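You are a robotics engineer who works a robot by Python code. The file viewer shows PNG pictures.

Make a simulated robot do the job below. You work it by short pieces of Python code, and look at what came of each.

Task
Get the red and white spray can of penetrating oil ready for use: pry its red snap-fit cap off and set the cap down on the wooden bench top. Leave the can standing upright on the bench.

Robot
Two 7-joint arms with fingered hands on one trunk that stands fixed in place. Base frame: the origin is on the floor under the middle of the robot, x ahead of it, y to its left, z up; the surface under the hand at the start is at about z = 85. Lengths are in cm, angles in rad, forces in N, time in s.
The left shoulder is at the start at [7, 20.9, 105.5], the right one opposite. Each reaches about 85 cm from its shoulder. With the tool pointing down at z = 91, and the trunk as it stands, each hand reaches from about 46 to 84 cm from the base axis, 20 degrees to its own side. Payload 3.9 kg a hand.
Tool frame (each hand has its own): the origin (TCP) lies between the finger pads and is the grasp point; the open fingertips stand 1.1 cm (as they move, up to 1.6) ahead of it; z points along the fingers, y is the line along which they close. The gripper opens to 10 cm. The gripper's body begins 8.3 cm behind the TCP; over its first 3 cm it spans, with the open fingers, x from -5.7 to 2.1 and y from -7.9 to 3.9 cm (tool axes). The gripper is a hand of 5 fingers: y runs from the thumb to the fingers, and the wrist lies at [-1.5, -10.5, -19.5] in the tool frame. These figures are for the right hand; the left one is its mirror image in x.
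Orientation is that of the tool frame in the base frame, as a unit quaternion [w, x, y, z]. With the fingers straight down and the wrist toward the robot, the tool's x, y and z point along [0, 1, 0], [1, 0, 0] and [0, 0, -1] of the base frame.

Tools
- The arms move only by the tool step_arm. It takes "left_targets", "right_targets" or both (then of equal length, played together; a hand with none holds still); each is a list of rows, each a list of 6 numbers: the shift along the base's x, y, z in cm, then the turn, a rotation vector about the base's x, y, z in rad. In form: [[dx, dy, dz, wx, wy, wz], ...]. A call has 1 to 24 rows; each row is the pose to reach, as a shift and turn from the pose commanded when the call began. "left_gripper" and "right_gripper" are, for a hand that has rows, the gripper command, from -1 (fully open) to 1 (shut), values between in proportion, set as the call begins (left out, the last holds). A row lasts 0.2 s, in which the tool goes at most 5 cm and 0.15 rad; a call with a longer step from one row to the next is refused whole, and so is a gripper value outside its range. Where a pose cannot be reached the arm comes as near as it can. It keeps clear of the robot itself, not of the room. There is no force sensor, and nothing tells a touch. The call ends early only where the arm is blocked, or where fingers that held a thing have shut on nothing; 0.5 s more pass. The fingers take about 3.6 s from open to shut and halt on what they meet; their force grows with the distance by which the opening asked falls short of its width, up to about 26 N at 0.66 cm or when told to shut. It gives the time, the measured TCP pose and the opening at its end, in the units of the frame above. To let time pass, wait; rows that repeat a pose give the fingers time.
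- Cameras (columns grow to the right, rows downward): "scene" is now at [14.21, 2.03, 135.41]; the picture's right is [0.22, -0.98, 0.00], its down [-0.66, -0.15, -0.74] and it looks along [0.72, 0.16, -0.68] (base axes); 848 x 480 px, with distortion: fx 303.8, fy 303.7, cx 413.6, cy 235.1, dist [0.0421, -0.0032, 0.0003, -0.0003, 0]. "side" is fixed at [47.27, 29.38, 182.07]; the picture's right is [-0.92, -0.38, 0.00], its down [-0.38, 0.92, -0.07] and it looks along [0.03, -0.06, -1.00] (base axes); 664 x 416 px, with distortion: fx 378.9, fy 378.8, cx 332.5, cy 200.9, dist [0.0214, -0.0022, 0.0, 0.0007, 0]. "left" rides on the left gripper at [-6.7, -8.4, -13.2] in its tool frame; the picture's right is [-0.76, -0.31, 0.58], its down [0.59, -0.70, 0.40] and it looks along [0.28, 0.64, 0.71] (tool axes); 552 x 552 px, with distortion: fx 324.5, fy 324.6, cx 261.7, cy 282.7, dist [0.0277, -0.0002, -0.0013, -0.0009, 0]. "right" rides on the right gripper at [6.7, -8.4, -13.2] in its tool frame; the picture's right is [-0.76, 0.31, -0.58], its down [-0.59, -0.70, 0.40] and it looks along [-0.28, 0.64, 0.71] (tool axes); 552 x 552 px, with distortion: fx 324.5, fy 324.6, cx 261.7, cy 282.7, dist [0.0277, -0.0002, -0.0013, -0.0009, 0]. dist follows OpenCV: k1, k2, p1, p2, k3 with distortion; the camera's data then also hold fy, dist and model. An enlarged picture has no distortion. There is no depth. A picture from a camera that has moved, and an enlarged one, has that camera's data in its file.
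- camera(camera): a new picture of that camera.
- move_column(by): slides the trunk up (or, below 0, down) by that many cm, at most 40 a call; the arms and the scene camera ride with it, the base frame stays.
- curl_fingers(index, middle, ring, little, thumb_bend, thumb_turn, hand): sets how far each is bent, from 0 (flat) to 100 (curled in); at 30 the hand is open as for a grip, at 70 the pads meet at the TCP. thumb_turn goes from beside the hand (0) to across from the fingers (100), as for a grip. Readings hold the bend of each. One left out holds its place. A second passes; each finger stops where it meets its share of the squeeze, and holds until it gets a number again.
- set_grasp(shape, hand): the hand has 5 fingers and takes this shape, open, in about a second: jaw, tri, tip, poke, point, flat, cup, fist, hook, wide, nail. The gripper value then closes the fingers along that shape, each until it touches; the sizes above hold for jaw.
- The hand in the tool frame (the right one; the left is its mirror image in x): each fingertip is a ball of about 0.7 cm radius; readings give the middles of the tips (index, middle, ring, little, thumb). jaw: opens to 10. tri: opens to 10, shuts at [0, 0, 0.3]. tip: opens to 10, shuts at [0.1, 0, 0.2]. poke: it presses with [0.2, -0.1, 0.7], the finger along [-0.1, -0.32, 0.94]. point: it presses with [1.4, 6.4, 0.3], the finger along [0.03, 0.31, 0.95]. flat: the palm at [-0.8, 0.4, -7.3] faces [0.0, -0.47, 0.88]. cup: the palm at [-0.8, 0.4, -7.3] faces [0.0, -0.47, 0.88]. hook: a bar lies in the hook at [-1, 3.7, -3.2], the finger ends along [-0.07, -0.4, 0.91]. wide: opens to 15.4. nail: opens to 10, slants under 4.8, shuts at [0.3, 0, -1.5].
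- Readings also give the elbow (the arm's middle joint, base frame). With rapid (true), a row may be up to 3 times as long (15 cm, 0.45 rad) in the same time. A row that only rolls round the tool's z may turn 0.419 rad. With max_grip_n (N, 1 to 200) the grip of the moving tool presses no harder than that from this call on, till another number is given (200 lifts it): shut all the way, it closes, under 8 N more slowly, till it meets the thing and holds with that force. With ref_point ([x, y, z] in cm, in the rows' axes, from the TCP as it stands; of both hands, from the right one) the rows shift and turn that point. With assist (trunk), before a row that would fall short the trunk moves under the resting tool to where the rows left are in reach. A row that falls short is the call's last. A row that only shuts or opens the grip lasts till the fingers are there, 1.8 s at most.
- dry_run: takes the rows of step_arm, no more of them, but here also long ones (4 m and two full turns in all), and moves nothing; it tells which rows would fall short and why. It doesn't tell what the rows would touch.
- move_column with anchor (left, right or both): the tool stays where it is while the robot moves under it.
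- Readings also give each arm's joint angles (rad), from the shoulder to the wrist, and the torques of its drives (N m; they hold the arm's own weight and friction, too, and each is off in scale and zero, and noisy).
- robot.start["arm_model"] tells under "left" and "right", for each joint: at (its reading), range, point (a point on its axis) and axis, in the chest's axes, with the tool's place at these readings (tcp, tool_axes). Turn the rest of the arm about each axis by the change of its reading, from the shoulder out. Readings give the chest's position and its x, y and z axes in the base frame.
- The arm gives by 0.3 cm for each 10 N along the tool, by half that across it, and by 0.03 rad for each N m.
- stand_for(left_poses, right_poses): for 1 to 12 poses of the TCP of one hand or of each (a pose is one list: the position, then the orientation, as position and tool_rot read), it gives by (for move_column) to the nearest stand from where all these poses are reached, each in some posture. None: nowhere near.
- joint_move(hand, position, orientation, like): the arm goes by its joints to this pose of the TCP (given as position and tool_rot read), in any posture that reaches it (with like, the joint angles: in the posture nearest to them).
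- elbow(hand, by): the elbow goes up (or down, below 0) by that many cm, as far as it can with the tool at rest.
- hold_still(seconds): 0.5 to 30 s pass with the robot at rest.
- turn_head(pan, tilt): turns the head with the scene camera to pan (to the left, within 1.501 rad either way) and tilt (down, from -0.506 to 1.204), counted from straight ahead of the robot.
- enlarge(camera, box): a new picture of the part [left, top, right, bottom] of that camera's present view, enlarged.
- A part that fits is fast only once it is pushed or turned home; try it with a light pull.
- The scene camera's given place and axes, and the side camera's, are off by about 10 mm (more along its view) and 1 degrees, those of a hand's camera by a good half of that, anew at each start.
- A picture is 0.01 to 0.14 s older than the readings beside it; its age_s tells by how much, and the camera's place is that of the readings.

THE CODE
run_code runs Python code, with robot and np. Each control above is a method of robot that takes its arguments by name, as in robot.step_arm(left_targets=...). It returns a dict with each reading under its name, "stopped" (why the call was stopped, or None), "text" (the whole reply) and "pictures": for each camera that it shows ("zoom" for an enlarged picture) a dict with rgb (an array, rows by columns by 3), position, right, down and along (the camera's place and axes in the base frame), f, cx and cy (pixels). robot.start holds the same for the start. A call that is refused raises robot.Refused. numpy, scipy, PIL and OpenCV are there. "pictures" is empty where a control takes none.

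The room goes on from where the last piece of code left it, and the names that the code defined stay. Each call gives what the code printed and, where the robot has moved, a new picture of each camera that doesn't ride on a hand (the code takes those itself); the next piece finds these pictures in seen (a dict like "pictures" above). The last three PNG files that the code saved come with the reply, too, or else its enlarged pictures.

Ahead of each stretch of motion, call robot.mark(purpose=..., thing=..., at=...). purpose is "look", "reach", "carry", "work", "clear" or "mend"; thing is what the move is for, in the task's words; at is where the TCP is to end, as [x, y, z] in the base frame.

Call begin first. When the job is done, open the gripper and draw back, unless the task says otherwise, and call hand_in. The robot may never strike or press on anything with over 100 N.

Request:
begin()

```text
The code runs in /workdir/runs/start0.
time_s: 0.0
left_position: [35.99, 47.89, 116.72]
left_tool_rot: [0.0, 0.52, 0.854, 0.0]
left_finger_gap: 9.97
left_shape: jaw
left_bend: [30.0, 30.0, 30.0, 30.0, 30.0, 98.0]
left_fingertips: [[-0.56, 5.5, -0.04], [1.14, 5.7, 0.41], [2.85, 5.82, 0.04], [4.3, 5.4, -2.09], [0.03, -5.82, 0.24]]
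left_joint angles: [2.429, 1.581, 1.726, 1.829, -0.543, -2.78, 1.754]
left_joint torques: [4.93, -9.11, 4.98, -1.43, -0.32, -0.03, -0.01]
left_elbow: [8.32, 49.75, 107.99]
right_position: [57.72, 0.03, 121.8]
right_tool_rot: [0.0, 0.519, 0.855, 0.0]
right_finger_gap: 10.01
right_shape: jaw
right_bend: [30.0, 30.0, 30.0, 30.0, 30.0, 98.0]
right_fingertips: [[0.6, 5.53, -0.01], [-1.16, 5.69, 0.39], [-2.77, 5.66, -0.11], [-4.33, 5.2, -2.15], [-0.04, -5.81, 0.37]]
right_joint angles: [2.71, 0.105, 0.709, 1.042, -0.017, -1.374, 0.461]
right_joint torques: [13.48, 4.07, 3.27, -7.82, -0.14, 0.66, 0.04]
right_elbow: [21.35, -22.1, 130.64]
trunk travel left (down, up): [-69.7, 14.3]
chest position: [-0.07, 0.05, 105.61]
chest axes: [[1.0, 0.0, 0.0], [0.0, 1.0, 0.0], [0.0, 0.0, 1.0]]
head pan, tilt: [0.216, 0.742]
at 0 s; pictures: scene, side
```

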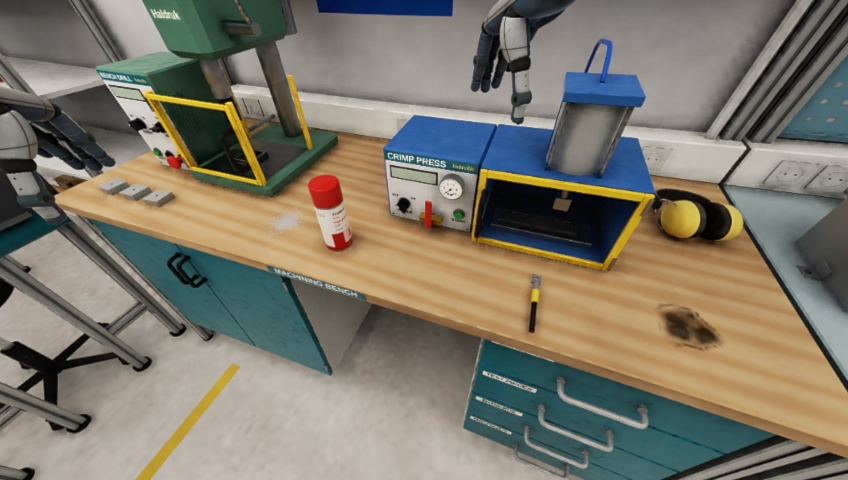

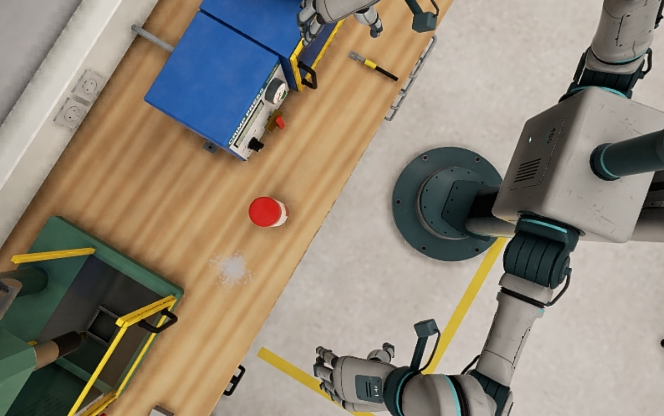

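```python
import numpy as np, cv2
from PIL import Image
print(robot.start.keys())
print(robot.start['arm_model'])
for k,p in robot.start['pictures'].items():
    print(k,{a:b for a,b in p.items() if a!='rgb'})
z1=robot.enlarge(camera='scene',box=[280,160,390,265])
z2=robot.enlarge(camera='side',box=[230,175,310,250])
for z in (z1,z2):
    print(z['text'])
    print({a:b for a,b in z['pictures']['zoom'].items() if a!='rgb'}, z['pictures']['zoom']['rgb'].shape)
Image.fromarray(z1['pictures']['zoom']['rgb']).save('z1.png')
Image.fromarray(z2['pictures']['zoom']['rgb']).save('z2.png')
```

```text
dict_keys(['stopped', 'text', 'time_s', 'left_position', 'left_tool_rot', 'left_finger_gap', 'left_shape', 'left_bend', 'left_fingertips', 'left_joint angles', 'left_joint torques', 'left_elbow', 'right_position', 'right_tool_rot', 'right_finger_gap', 'right_shape', 'right_bend', 'right_fingertips', 'right_joint angles', 'right_joint torques', 'right_elbow', 'trunk travel left (down, up)', 'chest position', 'chest axes', 'head pan, tilt', 'pictures', 'arm_model'])
{'left': {'at': [2.42915, 1.58127, 1.72648, 1.82945, -0.5435, -2.77944, 1.75353], 'range': [[-1.15192, 2.96706], [-0.40143, 2.56563], [-2.56563, 2.56563], [0.03491, 2.51327], [-2.86234, 2.86234], [-2.86234, 2.86234], [-3.00197, 3.00197]], 'point': [[7.0, 13.95, 0.0], [7.0, 20.87, 0.0], [6.94, 29.52, -0.07], [8.37, 49.71, 2.29], [14.27, 49.94, 11.78], [26.01, 44.31, 30.63], [28.95, 45.84, 26.24]], 'axis': [[0.0, -1.0, 0.0], [-0.7568, 0.0, 0.6537], [0.0069, -0.9999, 0.0079], [0.849, 0.0016, -0.5284], [-0.5125, 0.2457, -0.8228], [-0.9431, -0.3123, -0.1137], [-0.5345, -0.2779, 0.7982]], 'slides': [False, False, False, False, False, False, False], 'tcp': [36.05, 47.84, 11.14], 'tool_axes': [[-0.4608, 0.8875, 0.0004], [0.8875,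 0.4608, 0.0008], [0.0005, 0.0007, -1.0]]}, 'right': {'at': [2.70997, 0.10489, 0.70808, 1.04283, -0.01693, -1.37375, 0.46077], 'range': [[-1.15192, 2.96706], [-0.40143, 2.56563], [-2.56563, 2.56563], [0.03491, 2.51327], [-2.86234, 2.86234], [-2.86234, 2.86234], [-3.00197, 3.00197]], 'point': [[7.0, -13.95, 0.0], [7.0, -20.88, 0.0], [10.59, -21.78, 7.81], [21.12, -21.97, 25.27], [30.06, -17.75, 30.49], [49.08, -6.16, 35.85], [52.01, -4.64, 31.46]], 'axis': [[0.0, -1.0, 0.0], [0.9083, 0.0, -0.4183], [0.416, -0.1047, 0.9033], [-0.5575, 0.7555, 0.3443], [0.8302, 0.5059, 0.2341], [0.8979, -0.4072, -0.1676], [0.534, 0.2778, -0.7985]], 'slides': [False, False, False, False, False, False, False], 'tcp': [57.72, 0.02, 16.36], 'tool_axes': [[-0.4616, 0.8871, 0.0], [0.8871, 0.4616, 0.0002], [0.0002, 0.0001, -1.0]]}}
scene {'position': array([ 14.21,   2.03, 135.41]), 'right': array([ 0.2153, -0.9766,  0.    ]), 'down': array([-0.6602, -0.1455, -0.7369]), 'along': array([ 0.7196,  0.1586, -0.676 ]), 'f': 303.8, 'cx': 413.6, 'cy': 235.1, 'fy': 303.7, 'dist': array([ 0.0421, -0.0032,  0.0003, -0.0003,  0.    ]), 'model': 'radial', 'age_s': 0.031}
right {'position': array([ 47.2 ,   1.98, 135.13]), 'right': array([ 0.6213, -0.5298,  0.5773]), 'down': array([-0.353 , -0.8471, -0.3974]), 'along': array([ 0.6996,  0.0432, -0.7132]), 'f': 324.5, 'cx': 261.7, 'cy': 282.7, 'fy': 324.6, 'dist': array([ 0.0277, -0.0002, -0.0013, -0.0009,  0.    ]), 'model': 'radial', 'age_s': 0.05}
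left {'position': array([ 31.73,  37.93, 129.79]), 'right': array([ 0.0771, -0.8123, -0.5782]), 'down': array([-0.896 ,  0.1978, -0.3974]), 'along': array([ 0.4371,  0.5488, -0.7126]), 'f': 324.5, 'cx': 261.7, 'cy': 282.7, 'fy': 324.6, 'dist': array([ 0.0277, -0.0002, -0.0013, -0.0009,  0.    ]), 'model': 'radial', 'age_s': 0.051}
side {'position': array([ 47.27,  29.38, 182.07]), 'right': array([-0.9245, -0.3812,  0.    ]), 'down': array([-0.3803,  0.9224, -0.067 ]), 'along': array([ 0.0256, -0.062 , -0.9978]), 'f': 378.9, 'cx': 332.5, 'cy': 200.9, 'fy': 378.8, 'dist': array([ 0.0214, -0.0022,  0.    ,  0.0007,  0.    ]), 'model': 'radial', 'age_s': 0.032}
4.59 times; it has an f, cx and cy of its own
{'position': array([ 14.21,   2.03, 135.41]), 'right': array([ 0.2153, -0.9766,  0.    ]), 'down': array([-0.6602, -0.1455, -0.7369]), 'along': array([ 0.7196,  0.1586, -0.676 ]), 'f': 1395.7, 'cx': 782.3, 'cy': 344.2, 'age_s': 0.031} (482, 848, 3)
5.54 times; it has an f, cx and cy of its own
{'position': array([ 47.27,  29.38, 182.07]), 'right': array([-0.9245, -0.3812,  0.    ]), 'down': array([-0.3803,  0.9224, -0.067 ]), 'along': array([ 0.0256, -0.062 , -0.9978]), 'f': 2098.2, 'cx': 677.5, 'cy': 143.2, 'age_s': 0.032} (415, 664, 3)
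at 0 s; pictures: z1.png, z2.png
```

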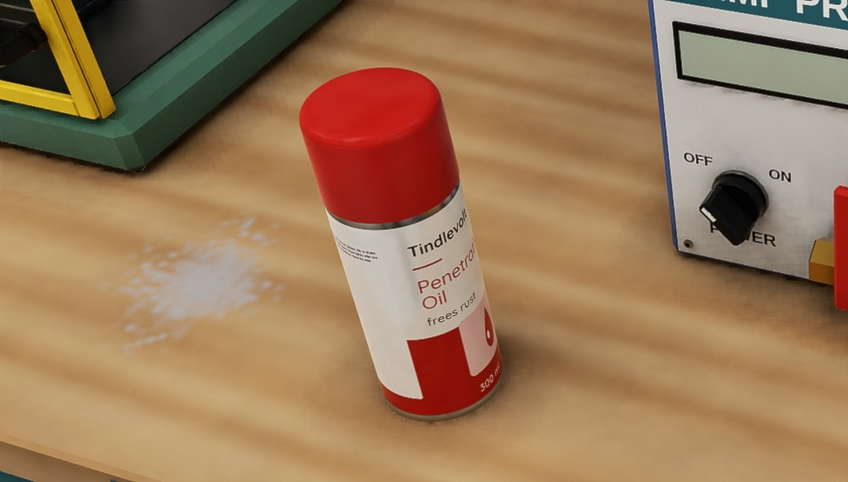

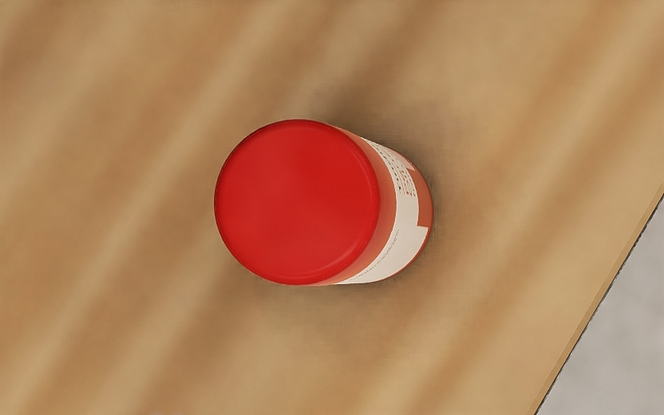

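```python
Z1=z1['pictures']['zoom'];Z2=z2['pictures']['zoom']
def ray(p,u,v):
    if 'dist' in p:
        K=np.array([[p['f'],0,p['cx']],[0,p.get('fy',p['f']),p['cy']],[0,0,1]])
        x,y=cv2.undistortPoints(np.array([[[u,v]]],float),K,np.array(p['dist']))[0,0]
    else:
        x=(u-p['cx'])/p['f'];y=(v-p['cy'])/p['f']
    d=x*p['right']+y*p['down']+p['along']
    return np.array(p['position']),d/np.linalg.norm(d)
def atz(p,u,v,z):
    o,d=ray(p,u,v);return o+d*(z-o[2])/d[2]
def tri(*rs):
    A=np.zeros((3,3));b=np.zeros(3)
    for o,d in rs:
        M=np.eye(3)-np.outer(d,d);A+=M;b+=M@o
    x=np.linalg.solve(A,b)
    return x,[np.linalg.norm(np.cross(x-o,d)) for o,d in rs]
def proj(p,X):
    X=np.atleast_2d(X)-p['position']
    c=np.stack([X@p['right'],X@p['down'],X@p['along']],1)
    if 'dist' in p:
        K=np.array([[p['f'],0,p['cx']],[0,p.get('fy',p['f']),p['cy']],[0,0,1]])
        return cv2.projectPoints(c,np.zeros(3),np.zeros(3),K,np.array(p['dist']))[0][:,0]
    return np.stack([c[:,0]/c[:,2]*p['f']+p['cx'],c[:,1]/c[:,2]*p['f']+p['cy']],1)
np.set_printoptions(precision=3,suppress=True)
print(tri(ray(Z1,371,105),ray(Z2,297,202)))
print(tri(ray(Z1,441,375),ray(Z2,365,210)))
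print(atz(Z1,441,375,85),atz(Z2,365,210,85))
S=robot.start['pictures']
Image.fromarray(S['left']['rgb']).save('l.png')
Image.fromarray(S['right']['rgb']).save('r.png')
Image.fromarray(S['side']['rgb']).resize((1328,832),Image.LANCZOS).save('s.png')
```

```text
(array([ 62.259,  31.813, 100.936]), [np.float64(0.29539087666452485), np.float64(0.2953908766645337)])
(array([62.265, 31.464, 84.19 ]), [np.float64(0.3405679213028557), np.float64(0.34056792130284014)])
[61.716 30.736 85.   ] [61.946 31.724 85.   ]
at 0 s; pictures: l.png, r.png, s.png
```

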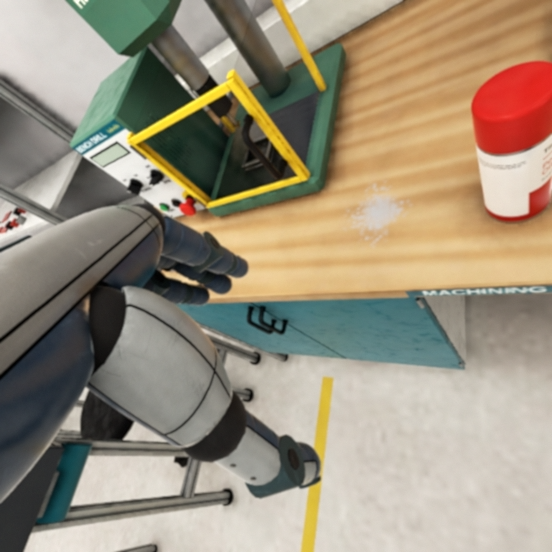

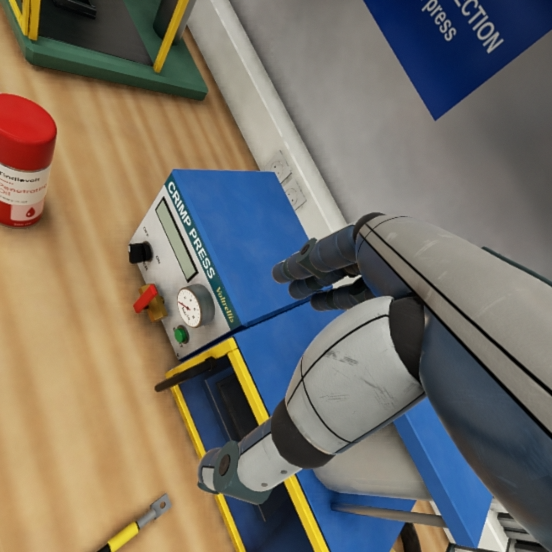

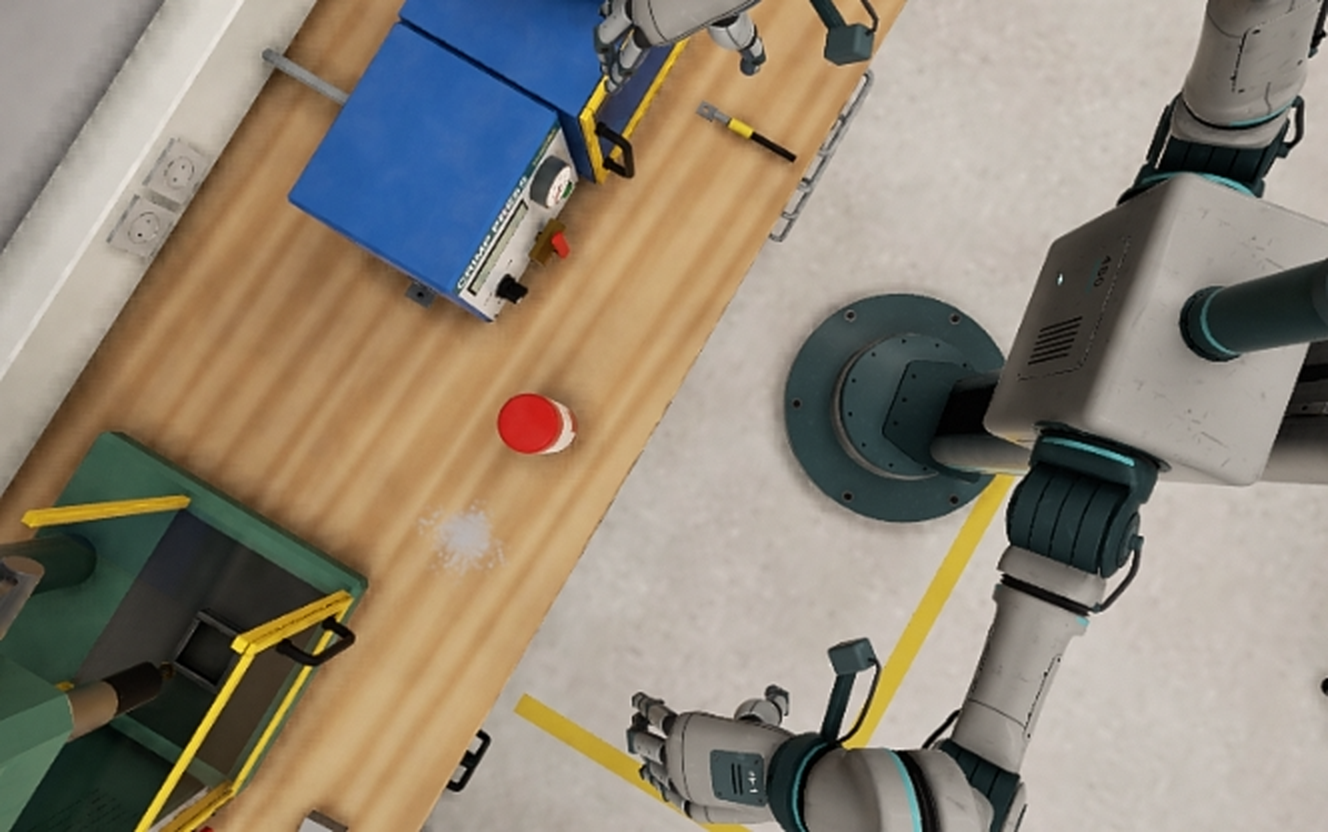

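```python
Z3=robot.enlarge(camera='left',box=[372,50,552,230])['pictures']['zoom']
Z4=robot.enlarge(camera='right',box=[0,80,160,240])['pictures']['zoom']
Z5=robot.enlarge(camera='scene',box=[430,0,590,135])['pictures']['zoom']
Z6=robot.enlarge(camera='side',box=[190,40,370,200])['pictures']['zoom']
Image.fromarray(np.hstack([Z3['rgb'],Z4['rgb']])).save('a.png')
Image.fromarray(Z5['rgb']).save('b.png')
Image.fromarray(Z6['rgb']).save('c.png')
print(Z3['rgb'].shape,Z6['rgb'].shape)
```

```text
(552, 552, 3) (415, 664, 3)
at 0 s; pictures: a.png, b.png, c.png
```

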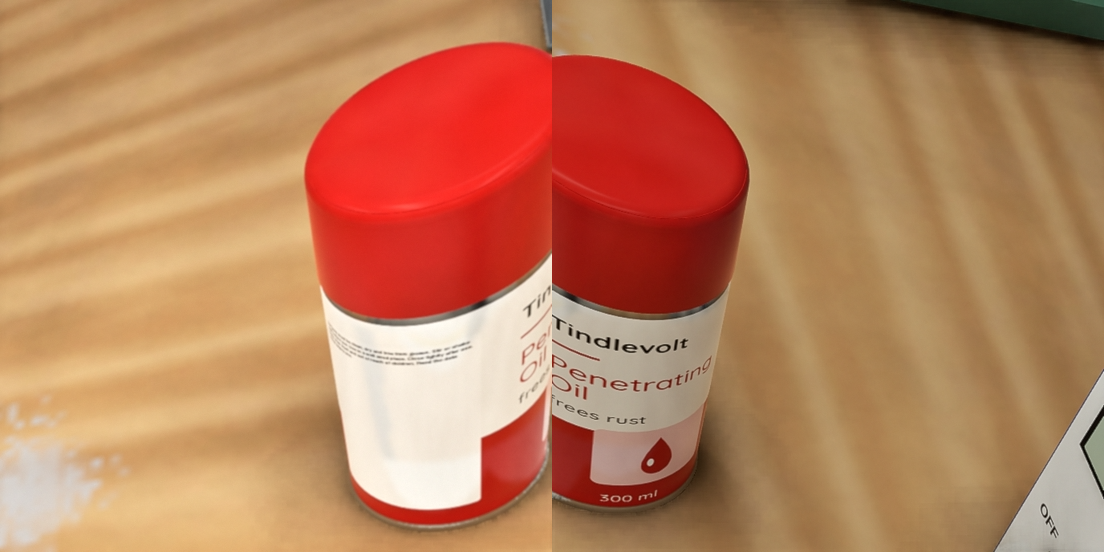

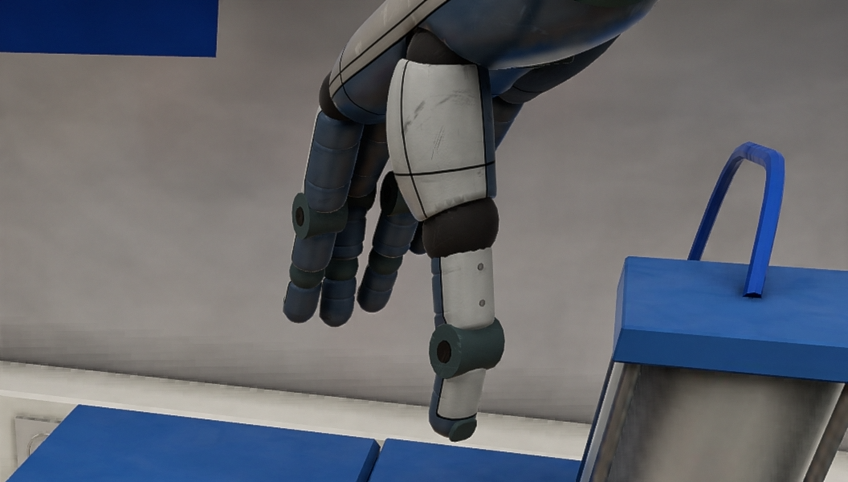

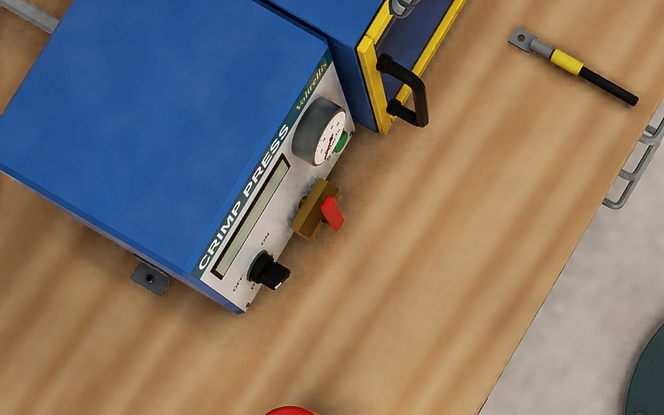

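```python
from scipy.optimize import least_squares
from scipy.spatial.transform import Rotation as Rot
# rim points: (picture, level, pixels)
obs=[(Z1,'top',[(300,118),(310,95),(340,75),(385,67),(420,75),(438,92)]),
(Z1,'cap',[(328,210),(350,221),(380,224),(410,218),(440,201),(457,182)]),
(Z1,'bot',[(385,400),(405,415),(435,420),(465,412),(490,394),(502,370)]),
(Z2,'top',[(214,203),(240,141),(298,119),(240,262),(297,285),(380,200)]),
(Z2,'bot',[(434,210),(425,175),(418,254),(395,275)]),
(Z3,'top',[(305,175),(330,118),(400,65),(490,42),(540,50)]),
(Z3,'cap',[(323,286),(350,310),(400,320),(450,312),(500,290),(545,257)]),
(Z3,'bot',[(356,497),(385,521),(430,529),(480,520),(530,492)]),
(Z4,'top',[(25,55),(100,71),(165,116),(196,170)]),
(Z4,'cap',[(3,286),(50,306),(100,315),(145,308),(172,290)]),
(Z4,'bot',[(5,497),(65,512),(110,504),(140,480)])]
def res(x,ob):
    cx,cy,r,zt,zc,zb=x;out=[]
    for p,l,px in ob:
        z={'top':zt,'cap':zc,'bot':zb}[l]
        for u,v in px:
            q=atz(p,u,v,z);out.append(np.hypot(q[0]-cx,q[1]-cy)-r)
    return np.array(out)
cams=[Z1,Z2,Z3,Z4]
def res2(x):
    ob=[];pri=[]
    for i,c in enumerate(cams):
        d=x[6+6*i:12+6*i];R=Rot.from_rotvec(d[3:]).as_matrix()
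        c2=dict(c);c2['position']=c['position']+d[:3]
        for k in('right','down','along'):c2[k]=R@c[k]
        ob+=[(c2,l,px) for p,l,px in obs if p is c]
        s=1 if i<2 else .55
        pri+=list(d[:3]/(0.7*s))+list(d[3:]/(0.011*s))
    return np.r_[res(x[:6],ob)/0.06,pri,(x[5]-85)/0.6]
f=least_squares(res2,np.r_[62.2,31.6,3.2,101,96,85,np.zeros(24)])
print(f.x[:6],np.sqrt(np.diag(np.linalg.inv(f.jac.T@f.jac)))[:6]);print(f.x[6:].reshape(4,6),f.cost)
sc=S['scene'];sd=S['side']
print('press corner bottom',atz(Z6,241,314,85),atz(Z1,677,253,85))
print('press corner top',tri(ray(Z6,193,277),ray(sc,384,151)))
print('knob',tri(ray(Z6,281,278),ray(Z1,722,215)))
print('valve',tri(ray(Z6,334,213),ray(sc,428,213)))
print('press right corner',atz(Z6,385,134,85),atz(sc,474,240,85),atz(sc,607,269,85))
print('handle',atz(Z6,422,90,96),atz(Z6,423,122,90))
print('cyl top',atz(sc,563,97,115),atz(sc,644,100,115))
print('edge',[atz(sd,u/2,v/2,85) for u,v in[(905,0),(770,240),(660,420),(490,715)]])
print('drill corner',atz(sd,367/2,583/2,85),atz(sd,350/2,640/2,100),atz(sd,115/2,432/2,85))
print('stain',atz(sd,463/2,537/2,85))
print('lug',atz(Z6,512,35,85),atz(Z6,636,102,85))
```

```text
[ 62.006  32.281   3.159 102.082  97.72   84.922] [0.342 0.298 0.029 0.331 0.351 0.449]
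[[-0.613 -0.443  0.977  0.025  0.007 -0.001]
 [ 0.119 -0.502 -0.236  0.01  -0.    -0.002]
 [ 0.125 -0.137 -0.177 -0.003  0.    -0.001]
 [ 0.025  0.423 -0.015  0.002  0.004  0.001]] 22.603525782883644
press corner bottom [74.526 22.441 85.   ] [74.146 21.443 85.   ]
press corner top (array([ 74.338,  22.262, 103.066]), [np.float64(0.19108254968058055), np.float64(0.19108254968056723)])
knob (array([70.961, 18.045, 90.56 ]), [np.float64(0.2523880889937123), np.float64(0.25238808899370635)])
valve (array([68.417, 10.773, 91.934]), [np.float64(0.1866176797887276), np.float64(0.18661767978873472)])
press right corner [68.364  0.143 85.   ] [69.299 -0.727 85.   ] [ 66.299 -29.226  85.   ]
handle [64.469 -1.513 96.   ] [64.377 -0.812 90.   ]
cyl top [ 80.13  -12.618 115.   ] [ 80.75  -26.483 115.   ]
edge [array([ 40.763, -37.874,  85.   ]), array([45.181, -1.355, 85.   ]), array([49.462, 25.755, 85.   ]), array([55.012, 67.758, 85.   ])]
drill corner [75.736 58.791 85.   ] [ 70.565  60.339 100.   ] [112.82   53.503  85.   ]
stain [66.873 48.969 85.   ]
lug [ 60.436 -14.203  85.   ] [ 46.257 -12.536  85.   ]
at 0 s; pictures: none, as the robot has not moved
```

```python
st=robot.start
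def Rq(q):return Rot.from_quat([q[1],q[2],q[3],q[0]])
def qR(R):q=R.as_quat();return [q[3],q[0],q[1],q[2]]
def pose(s,h):return np.array(s[h+'_position'],float),Rq(s[h+'_tool_rot'])
def tipsW(s,h):
    p,R=pose(s,h);return p+R.apply(np.array(s[h+'_fingertips']))
print('scene tips',proj(Z5,tipsW(st,'right')))
print('right cam tips',proj(S['right'],tipsW(st,'right')))
print('left cam tips',proj(S['left'],tipsW(st,'left')))
print('side tips',2*proj(sd,tipsW(st,'left')),2*proj(sd,tipsW(st,'right')))
def Rside(h,pitch=0):
    h=np.radians(h);p=np.radians(pitch)
    z=np.array([np.cos(h)*np.cos(p),np.sin(h)*np.cos(p),-np.sin(p)]);y=np.array([np.sin(h),-np.cos(h),0]);x=np.cross(y,z)
    return Rot.from_matrix(np.c_[x,y,z])
def Rdown(h):
    h=np.radians(h);y=np.array([np.cos(h),np.sin(h),0]);z=np.array([0,0,-1.]);return Rot.from_matrix(np.c_[np.cross(y,z),y,z])
def row(p0,R0,p,R):return [float(v) for v in np.r_[np.array(p)-p0,(R*R0.inv()).as_rotvec()]]
AM=st['arm_model']
def fk(h,q,chest=np.array([0,0,105.5])):
    m=AM[h];R=np.eye(3);t=np.zeros(3);pts=[]
    for i in range(7):
        a=np.array(m['axis'][i]);c=np.array(m['point'][i]);pts.append(R@c+t+chest)
        Ri=Rot.from_rotvec(a/np.linalg.norm(a)*(q[i]-m['at'][i])).as_matrix()
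        t=t+R@(c-Ri@c);R=R@Ri
    return R@np.array(m['tcp'])+t+chest,Rot.from_matrix(R@np.array(m['tool_axes']).T),np.array(pts)
def ik(h,p,R,q0,chest=np.array([0,0,105.5]),w=0.05):
    rg=np.array(AM[h]['range'])
    def r(q):
        a,B,_=fk(h,q,chest);return np.r_[a-p,30*(B*R.inv()).as_rotvec(),w*(q-q0)]
    s=least_squares(r,np.clip(q0,rg[:,0]+1e-3,rg[:,1]-1e-3),bounds=(rg[:,0],rg[:,1]))
    return s.x,np.linalg.norm(s.fun[:6])
C=np.array([62.0,32.2])
pr,Rr=pose(st,'right');pl,Rl=pose(st,'left')
for h in(55,65,75):
    R=Rside(h);p=np.r_[C,93]+R.apply([0,0,2]);pp=p-R.apply([0,0,9])+[0,0,2]
    print(h,p,'wrist',p+R.apply([-1.5,-10.5,-19.5]),(R*Rr.inv()).magnitude())
    print(robot.dry_run(right_targets=[row(pr,Rr,pp,R),row(pr,Rr,p,R)])['text'])
for h in(-40,-20,0,27):
    R=Rdown(h);p=np.r_[C,99.5]
    print(h,robot.dry_run(left_targets=[row(pl,Rl,p+[0,0,8],R),row(pl,Rl,p,R)])['text'])
```

```text
scene tips [[311.992 288.273]
 [349.467 294.256]
 [388.716 277.89 ]
 [440.705 221.516]
 [471.049 402.941]]
right cam tips [[279.765 266.34 ]
 [296.741 283.731]
 [319.639 295.561]
 [359.912 303.484]
 [210.292 466.536]]
left cam tips [[237.67  268.451]
 [221.851 285.172]
 [198.722 296.959]
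 [158.1   302.886]
 [303.624 471.549]]
side tips [[639.372 707.759]
 [638.871 726.912]
 [638.994 749.731]
 [644.785 778.244]
 [774.069 702.148]] [[617.018  84.587]
 [613.578  66.327]
 [611.865  44.037]
 [614.181  10.471]
 [753.966  67.213]]
55 [63.147 33.838 93.   ] wrist [43.361 23.887 91.5  ] 1.8431450606763733
right hand would fall short: row 2 (row 2: the arm would meet the robot's body; short by 0.7 cm and 0.0 rad; the last pose is in reach with the trunk moved by -10.0 cm; with assist the robot looks for a place from which the rows are in reach)
right fingertips at the last pose, as now bent (base frame): [[67.7, 30.7, 93.7], [68.0, 30.9, 92.0], [67.8, 30.6, 90.3], [66.3, 29.1, 88.8], [58.6, 37.4, 93.1]]
65 [62.845 34.013 93.   ] wrist [45.088 20.777 91.5  ] 1.7675654305330932
every row is in reach
right fingertips at the last pose, as now bent (base frame): [[67.8, 31.7, 93.7], [68.2, 32.0, 92.0], [68.0, 31.6, 90.3], [66.8, 29.9, 88.8], [57.7, 36.7, 93.1]]
75 [62.518 34.132 93.   ] wrist [47.328 18.014 91.5  ] 1.702437503080304
every row is in reach
right fingertips at the last pose, as now bent (base frame): [[67.8, 32.7, 93.7], [68.1, 33.0, 92.0], [68.0, 32.6, 90.3], [67.1, 30.7, 88.8], [57.0, 35.9, 93.1]]
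-40 every row is in reach
left fingertips at the last pose, as now bent (base frame): [[65.9, 28.2, 99.5], [67.1, 29.3, 99.1], [68.3, 30.6, 99.5], [69.0, 32.0, 101.6], [57.6, 35.9, 99.2]]
-20 every row is in reach
left fingertips at the last pose, as now bent (base frame): [[67.0, 29.7, 99.5], [67.8, 31.3, 99.1], [68.5, 32.8, 99.5], [68.6, 34.4, 101.6], [56.6, 34.1, 99.2]]
0 every row is in reach
left fingertips at the last pose, as now bent (base frame): [[67.6, 31.6, 99.5], [67.8, 33.3, 99.1], [67.9, 35.0, 99.5], [67.5, 36.5, 101.6], [56.3, 32.1, 99.2]]
27 every row is in reach
left fingertips at the last pose, as now bent (base frame): [[67.2, 34.1, 99.5], [66.6, 35.7, 99.1], [66.0, 37.3, 99.5], [64.9, 38.4, 101.6], [56.9, 29.5, 99.2]]
at 0 s; pictures: scene, side
```

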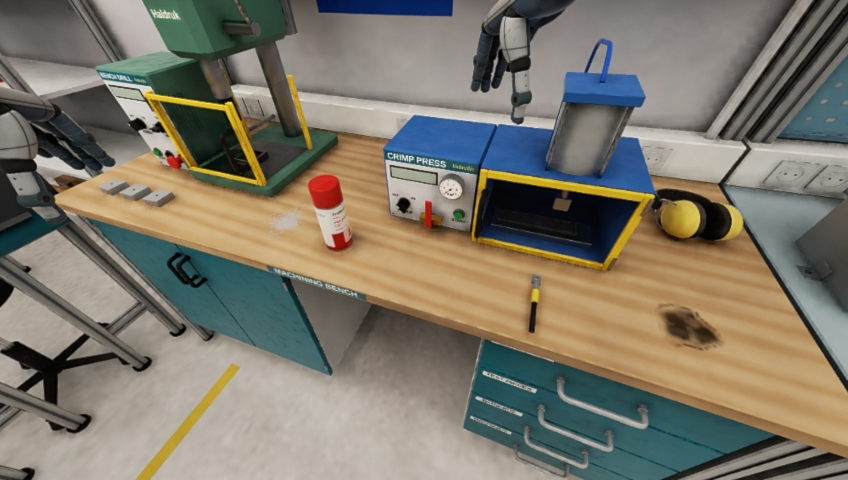

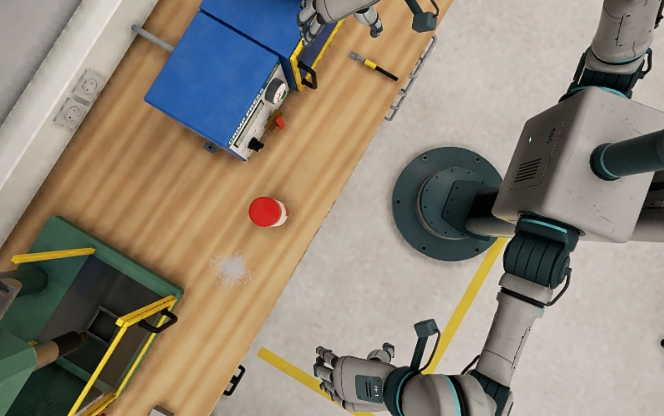

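```python
def intool(s,h,p,u,v,x):
    P,R=pose(s,h);o,d=ray(p,u,v);o=R.inv().apply(o-P);d=R.inv().apply(d);return o+d*(x-o[0])/d[0]
for n,u,v,x in[('thumb tip',212,470,0),('thumb IP',226,463,0.95),('thumb MCP',300,432,0),('thumb base',415,335,0.3),('index tip',285,271,.6),('index PIP',308,245,1.6),('index MCP',372,240,1.2)]:
    print(n,intool(st,'right',S['right'],u,v,x))
def bez(P,n):
    P=np.array(P,float);t=np.linspace(0,1,400)[:,None]
    from math import comb
    k=len(P)-1;B=sum(comb(k,i)*t**i*(1-t)**(k-i)*P[i] for i in range(k+1))
    L=np.r_[0,np.cumsum(np.linalg.norm(np.diff(B,axis=0),axis=1))];s=ease(n)
    return np.stack([np.interp(s*L[-1],L,B[:,i]) for i in range(3)],1),s
def ease(n):
    v=np.minimum(1,np.minimum(np.arange(1,n+1),np.arange(n,0,-1))/3.);return np.cumsum(v)/v.sum()
def path(p0,R0,ctrl,R1,n):
    B,s=bez([p0]+list(ctrl),n);w=(R1*R0.inv()).as_rotvec()
    return [[float(v) for v in np.r_[b-p0,w*t]] for b,t in zip(B,s)]
RR=Rside(70,3);RL=Rdown(-15)
gR=np.r_[C,94]+RR.apply([0,0,1.5])
preR=gR-RR.apply([0,0,8.5])
preL=np.r_[C,108]-RL.apply([0.35,0,0])
n=17
rowsR=path(pr,Rr,[[55,6,112],preR-RR.apply([0,0,11]),preR],RR,n)
rowsL=path(pl,Rl,[[48,43,116.7],preL+[-2,2,7],preL],RL,n)
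print(preR,preL)
print(robot.dry_run(left_targets=rowsL,right_targets=rowsR)['text'])
q=np.array(st['right_joint angles']);ql=np.array(st['left_joint angles'])
for r,l in zip(rowsR,rowsL):
    p=pr+r[:3];R=Rot.from_rotvec(r[3:])*Rr;q,e=ik('right',p,R,q);pts=fk('right',q)[2]
    ql,el=ik('left',pl+l[:3],Rot.from_rotvec(l[3:])*Rl,ql)
    print(p.round(1),'back',(p+R.apply([-2,6.7,0])).round(1),'wr',pts[5].round(1),'el',pts[3].round(1),q.round(2),round(e,2))
print(ql,el)
```

```text
thumb tip [ 0.    -5.953  0.028]
thumb IP [ 0.95  -6.094 -2.685]
thumb MCP [ 0.    -4.807 -4.86 ]
thumb base [ 0.3   -2.687 -9.005]
index tip [ 0.6    4.529 -0.944]
index PIP [ 1.6    3.346 -4.337]
index MCP [ 1.2    1.279 -7.926]
[59.609 25.631 94.366] [ 61.909  31.862 108.   ]
every row is in reach
left fingertips at the last pose, as now bent (base frame): [[67.1, 29.8, 108.0], [67.8, 31.4, 107.6], [68.3, 33.0, 108.0], [68.3, 34.6, 110.1], [56.4, 33.3, 107.7]]
right fingertips at the last pose, as now bent (base frame): [[64.8, 23.8, 95.1], [65.1, 24.0, 93.3], [64.9, 23.5, 91.7], [63.8, 21.6, 90.3], [54.3, 27.9, 94.5]]
[ 57.5   0.5 121.1] back [ 64.4   1.7 121.1] wr [ 48.8  -6.2 140.4] el [ 20.7 -22.5 131. ] [ 2.73  0.12  0.7   1.1  -0.03 -1.31  0.47] 0.0
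[ 57.2   1.4 119.6] back [ 64.1   2.4 119.7] wr [ 48.4  -6.4 138.4] el [ 20.  -23.4 131.3] [ 2.75  0.15  0.69  1.21 -0.05 -1.19  0.5 ] 0.0
[ 56.8   2.7 117.4] back [ 63.8   3.4 117.5] wr [ 47.7  -6.6 135.4] el [ 19.2 -24.4 131.5] [ 2.78  0.19  0.67  1.36 -0.07 -1.01  0.53] 0.0
[ 56.5   4.  115.2] back [ 63.5   4.4 115.3] wr [ 47.1  -6.7 132.2] el [ 18.8 -25.1 131.6] [ 2.8   0.21  0.65  1.48 -0.09 -0.82  0.55] 0.0
[ 56.3   5.4 113. ] back [ 63.3   5.5 113.1] wr [ 46.5  -6.6 128.9] el [ 18.6 -25.4 131.7] [ 2.81  0.22  0.63  1.59 -0.11 -0.64  0.57] 0.0
[ 56.2   6.8 110.8] back [ 63.2   6.6 110.8] wr [ 46.   -6.3 125.5] el [ 18.8 -25.5 131.6] [ 2.8   0.22  0.61  1.69 -0.12 -0.45  0.58] 0.0
[ 56.1   8.3 108.6] back [ 63.1   7.7 108.5] wr [ 45.4  -5.8 121.9] el [ 19.4 -25.3 131.3] [ 2.78  0.21  0.6   1.77 -0.13 -0.27  0.58] 0.0
[ 56.2   9.8 106.5] back [ 63.1   8.9 106.3] wr [ 44.9  -5.1 118.4] el [ 20.4 -24.9 130.9] [ 2.74  0.2   0.61  1.83 -0.14 -0.08  0.57] 0.0
[ 56.3  11.4 104.4] back [ 63.1  10.2 104.1] wr [ 44.4  -4.2 114.8] el [ 21.9 -24.3 130.1] [ 2.68  0.18  0.62  1.87 -0.15  0.11  0.56] 0.0
[ 56.4  13.  102.4] back [ 63.3  11.6 101.9] wr [ 43.9  -3.  111.2] el [ 23.7 -23.6 129. ] [ 2.6   0.15  0.64  1.9  -0.16  0.3   0.56] 0.0
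[ 56.7  14.8 100.5] back [63.4 13.2 99.8] wr [ 43.5  -1.5 107.7] el [ 25.8 -22.5 127.5] [ 2.51  0.12  0.66  1.9  -0.19  0.47  0.55] 0.0
[57.  16.7 98.7] back [63.7 14.8 97.8] wr [ 43.2   0.3 104.4] el [ 27.9 -21.2 125.6] [ 2.41  0.08  0.69  1.88 -0.23  0.64  0.56] 0.0
[57.5 18.7 97.1] back [64.1 16.7 95.9] wr [ 43.    2.4 101.2] el [ 29.8 -19.4 123.4] [ 2.31  0.02  0.71  1.83 -0.26  0.79  0.58] 0.0
[58.1 20.9 95.8] back [64.5 18.7 94.3] wr [42.8  4.9 98.3] el [ 31.3 -17.4 120.9] [ 2.21 -0.05  0.73  1.75 -0.28  0.92  0.6 ] 0.0
[58.8 23.2 94.8] back [65.1 20.9 93.1] wr [42.9  7.7 95.8] el [ 32.3 -15.2 118.3] [ 2.12 -0.13  0.75  1.65 -0.29  1.02  0.62] 0.0
[59.3 24.8 94.4] back [65.6 22.4 92.5] wr [43.   9.8 94.5] el [ 32.8 -13.7 116.6] [ 2.05 -0.18  0.76  1.57 -0.29  1.08  0.63] 0.0
[59.6 25.6 94.4] back [65.9 23.2 92.4] wr [43.  10.9 93.9] el [ 32.9 -12.9 115.7] [ 2.02 -0.21  0.77  1.53 -0.29  1.1   0.64] 0.0
[ 1.915  1.026  1.726  1.358 -1.035 -1.683  0.606] 5.1640346594257955e-06
at 0 s; pictures: scene, side
```

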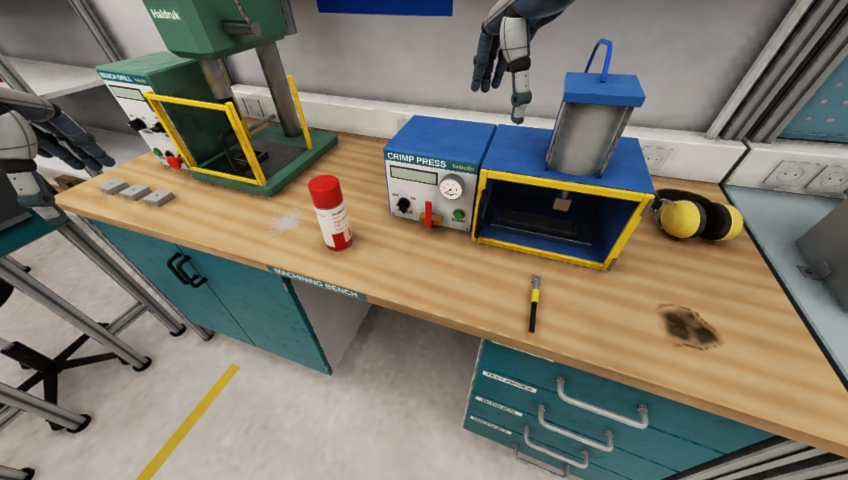

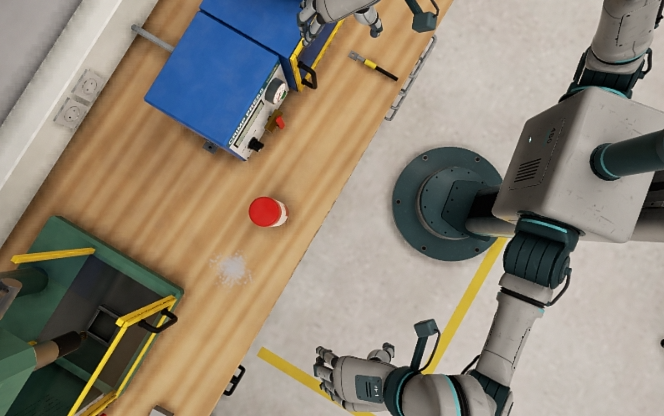

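```python
gR=np.r_[C,94]+RR.apply([0,0.7,1.3])
preR=gR-RR.apply([0,0,8])
rowsR=path(pr,Rr,[[52.5,6,112],preR-RR.apply([0,0,11])+[-1,0,0.5],preR],RR,16)
d=robot.dry_run(right_targets=rowsR);print(d['text'])
def show(s,hs=('left','right')):
    print('t',s['time_s'],'stopped',s['stopped'],'chest',s['chest position'])
    for h in hs:
        for k in('position','tool_rot','finger_gap','bend','fingertips','joint angles','joint torques'):print(' ',h,k,s[h+'_'+k])
if 'every row' in d['text']:
    robot.mark(purpose='reach',thing='spray can of penetrating oil',at=[float(v) for v in gR])
    s1=robot.step_arm(right_targets=rowsR,right_gripper=-1)
    cR=preR.copy();cRR=RR
    show(s1,['right'])
    P1=robot.camera(camera='right')['pictures']['right']
    Z7=robot.enlarge(camera='side',box=[230,130,390,240])['pictures']['zoom']
    Z8=robot.enlarge(camera='scene',box=[270,160,460,290])['pictures']['zoom']
    Image.fromarray(P1['rgb']).save('a.png');Image.fromarray(Z7['rgb']).save('b.png');Image.fromarray(Z8['rgb']).save('c.png')
```

```text
every row is in reach
right fingertips at the last pose, as now bent (base frame): [[65.5, 23.8, 95.0], [65.8, 24.0, 93.3], [65.7, 23.6, 91.7], [64.6, 21.7, 90.3], [55.0, 27.9, 94.4]]
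t 3.7 stopped None chest [-0.07, 0.06, 105.63]
  right position [60.39, 25.73, 94.48]
  right tool_rot [-0.394, 0.593, 0.417, 0.566]
  right finger_gap 10.01
  right bend [30.0, 30.0, 30.0, 30.0, 30.0, 98.0]
  right fingertips [[0.6, 5.53, -0.01], [-1.16, 5.69, 0.39], [-2.77, 5.66, -0.11], [-4.33, 5.2, -2.15], [-0.04, -5.81, 0.37]]
  right joint angles [2.012, -0.209, 0.764, 1.497, -0.291, 1.077, 0.653]
  right joint torques [16.27, 5.03, 5.63, -4.84, -0.64, 0.73, -0.1]
at 4 s; pictures: scene, side, a.png, b.png, c.png
```

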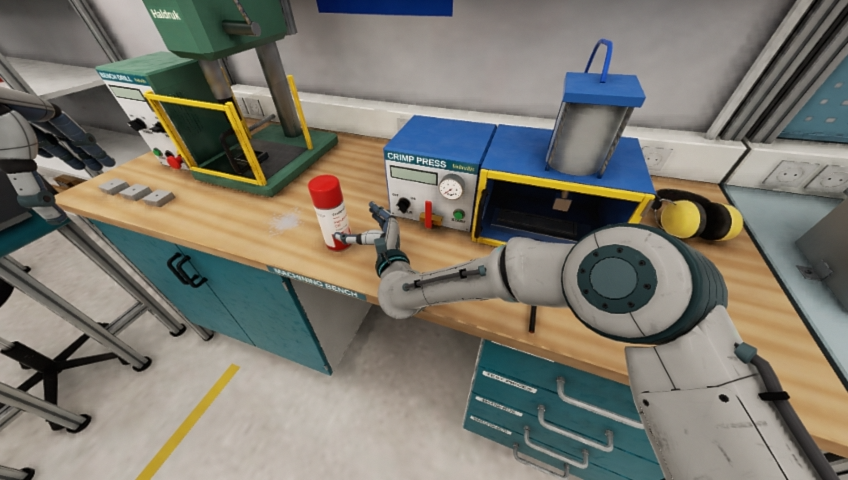

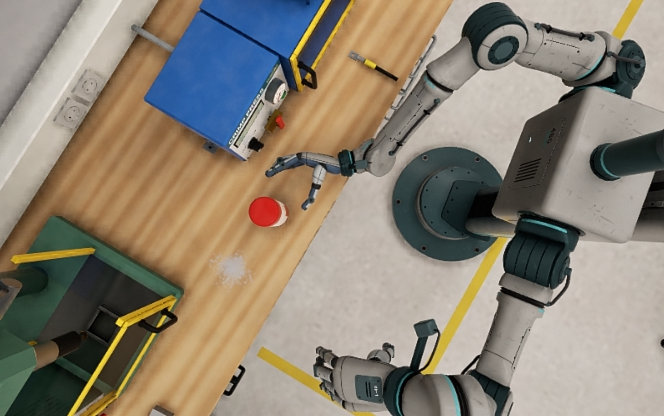

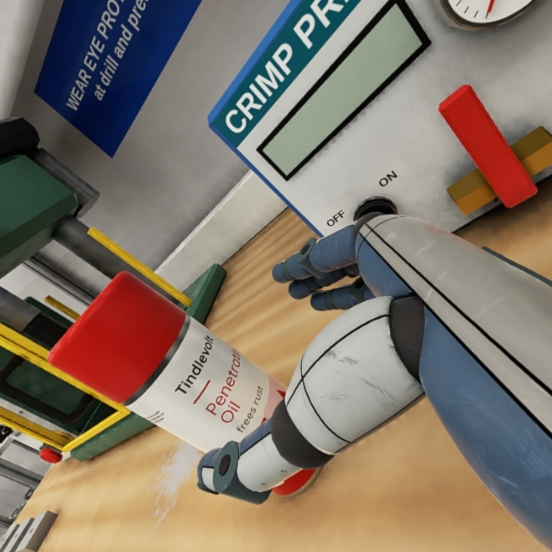

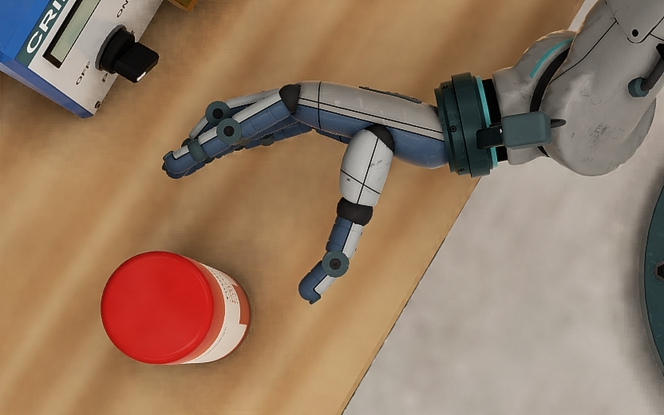

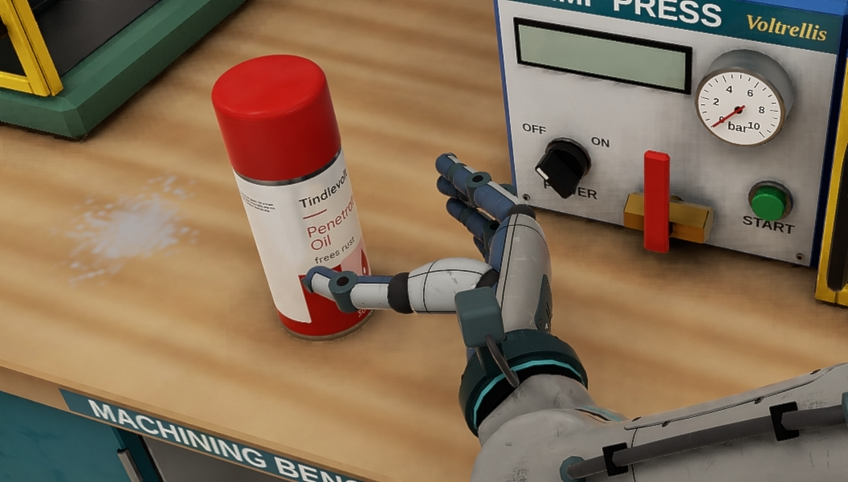

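```python
T1=tipsW(s1,'right');T0=tipsW(st,'right');TL0=tipsW(st,'left')
print(proj(Z7,T1),proj(Z8,T1))
# camera corrections in the camera's own axes
def corr(c,d):
    M=np.c_[c['right'],c['down'],c['along']];M2=M@Rot.from_rotvec(d[3:]).as_matrix()
    c2=dict(c);c2['position']=c['position']+M@d[:3];c2['right'],c2['down'],c2['along']=M2.T;return c2
idx={id(Z1):0,id(Z5):0,id(Z8):0,id(Z2):1,id(Z7):1,id(sd):1,id(Z3):2,id(S['left']):2,id(Z4):3,id(P1):3}
obs2=obs+[(P1,'cap',[(124,403),(145,384),(165,357),(181,331),(187,316)])]
pts=[(Z7,T1[0],(176,165),2),(Z7,T1[4],(310,291),2),(Z8,T1[0],(447,165),2),(Z8,T1[4],(318,280),2),
(Z5,T0[0],(299,305),3),(Z5,T0[1],(337,309),3),(Z5,T0[2],(374,296),3),(Z5,T0[4],(452,420),4),
(P1,T1[0],(283,272),2),(P1,T1[1],(299,289),2),(P1,T1[2],(321,301),2),(S['left'],TL0[0],(238,267),2),(S['left'],TL0[1],(222,284),2),(S['left'],TL0[2],(199,295),2)]
sil=[(P1,[(140,417),(190,445),(215,333),(270,374)])]
def res3(x):
    D=x[6:].reshape(4,6);cc=lambda p:corr(p,D[idx[id(p)]])
    r=list(res(x[:6],[(cc(p),l,px) for p,l,px in obs2])/0.08)
    for p,X,uv,sg in pts:r+=list((proj(cc(p),X)[0]-uv)/sg)
    for p,px in sil:
        for u,v in px:
            o,d=ray(cc(p),u,v);d2=d[:2]/np.linalg.norm(d[:2]);w=x[:2]-o[:2];r.append((abs(w[0]*d2[1]-w[1]*d2[0])-x[2])/0.08)
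    for i in range(4):
        s=1 if i<2 else .55;r+=list(D[i,:3]/(np.array([.7,.7,1.2])*s))+list(D[i,3:]/(0.012*s))
    return np.array(r+[(x[5]-85)/0.6])
f=least_squares(res3,np.r_[62,32.2,3.2,102,97.7,85,np.zeros(24)])
print(f.x[:6],np.sqrt(np.diag(np.linalg.inv(f.jac.T@f.jac)))[:6]);D=f.x[6:].reshape(4,6);print(D,f.cost)
c7=corr(Z7,D[1])
for n,u,v,x in[('thumb tip',310,291,0),('thumb IP',335,263,0.95),('thumb MCP',354,211,0),('thumb base',375,140,0.8),('index tip',176,165,.6),('index PIP',229,131,1.6),('index MCP',291,99,1.5)]:
    print(n,intool(s1,'right',c7,u,v,x))
p,R=pose(s1,'right');print('can in tool',R.inv().apply(np.r_[f.x[:2],94]-p))
# cap top seen edge-on in the hand camera
c1=corr(P1,D[3]);im=P1['rgb'].copy();a=np.linspace(0,2*np.pi,60)
for z in f.x[3:6]:
    for u,v in proj(c1,np.c_[f.x[0]+f.x[2]*np.cos(a),f.x[1]+f.x[2]*np.sin(a),a*0+z]):cv2.circle(im,(int(round(u)),int(round(v))),1,(0,255,0),-1)
Image.fromarray(im[220:552,0:380]).resize((1140,996),Image.LANCZOS).save('a.png')
```

```text
[[174.541 165.477]
 [173.969 171.253]
 [184.669 168.145]
 [215.77  151.939]
 [307.551 294.998]] [[431.08  154.996]
 [431.793 175.513]
 [441.504 199.159]
 [466.13  232.982]
 [295.583 268.589]]
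[ 61.938  32.208   3.2   102.302  97.95   85.11 ] [0.097 0.067 0.023 0.092 0.086 0.122]
[[ 0.302 -0.179 -1.776 -0.    -0.015  0.023]
 [ 0.246 -0.433 -0.749 -0.008 -0.003  0.005]
 [-0.025  0.11  -0.347  0.002  0.003 -0.002]
 [ 0.119 -0.248 -0.229  0.001 -0.007  0.001]] 21.3063980673114
thumb tip [ 0.    -5.851  0.351]
thumb IP [ 0.95  -5.916 -2.015]
thumb MCP [ 0.    -4.55  -5.147]
thumb base [ 0.8   -2.659 -9.249]
index tip [0.6   5.484 0.116]
index PIP [ 1.6    4.251 -3.665]
index MCP [ 1.5    2.759 -7.649]
can in tool [-0.146 -0.767  6.632]
at 4 s; pictures: a.png
```

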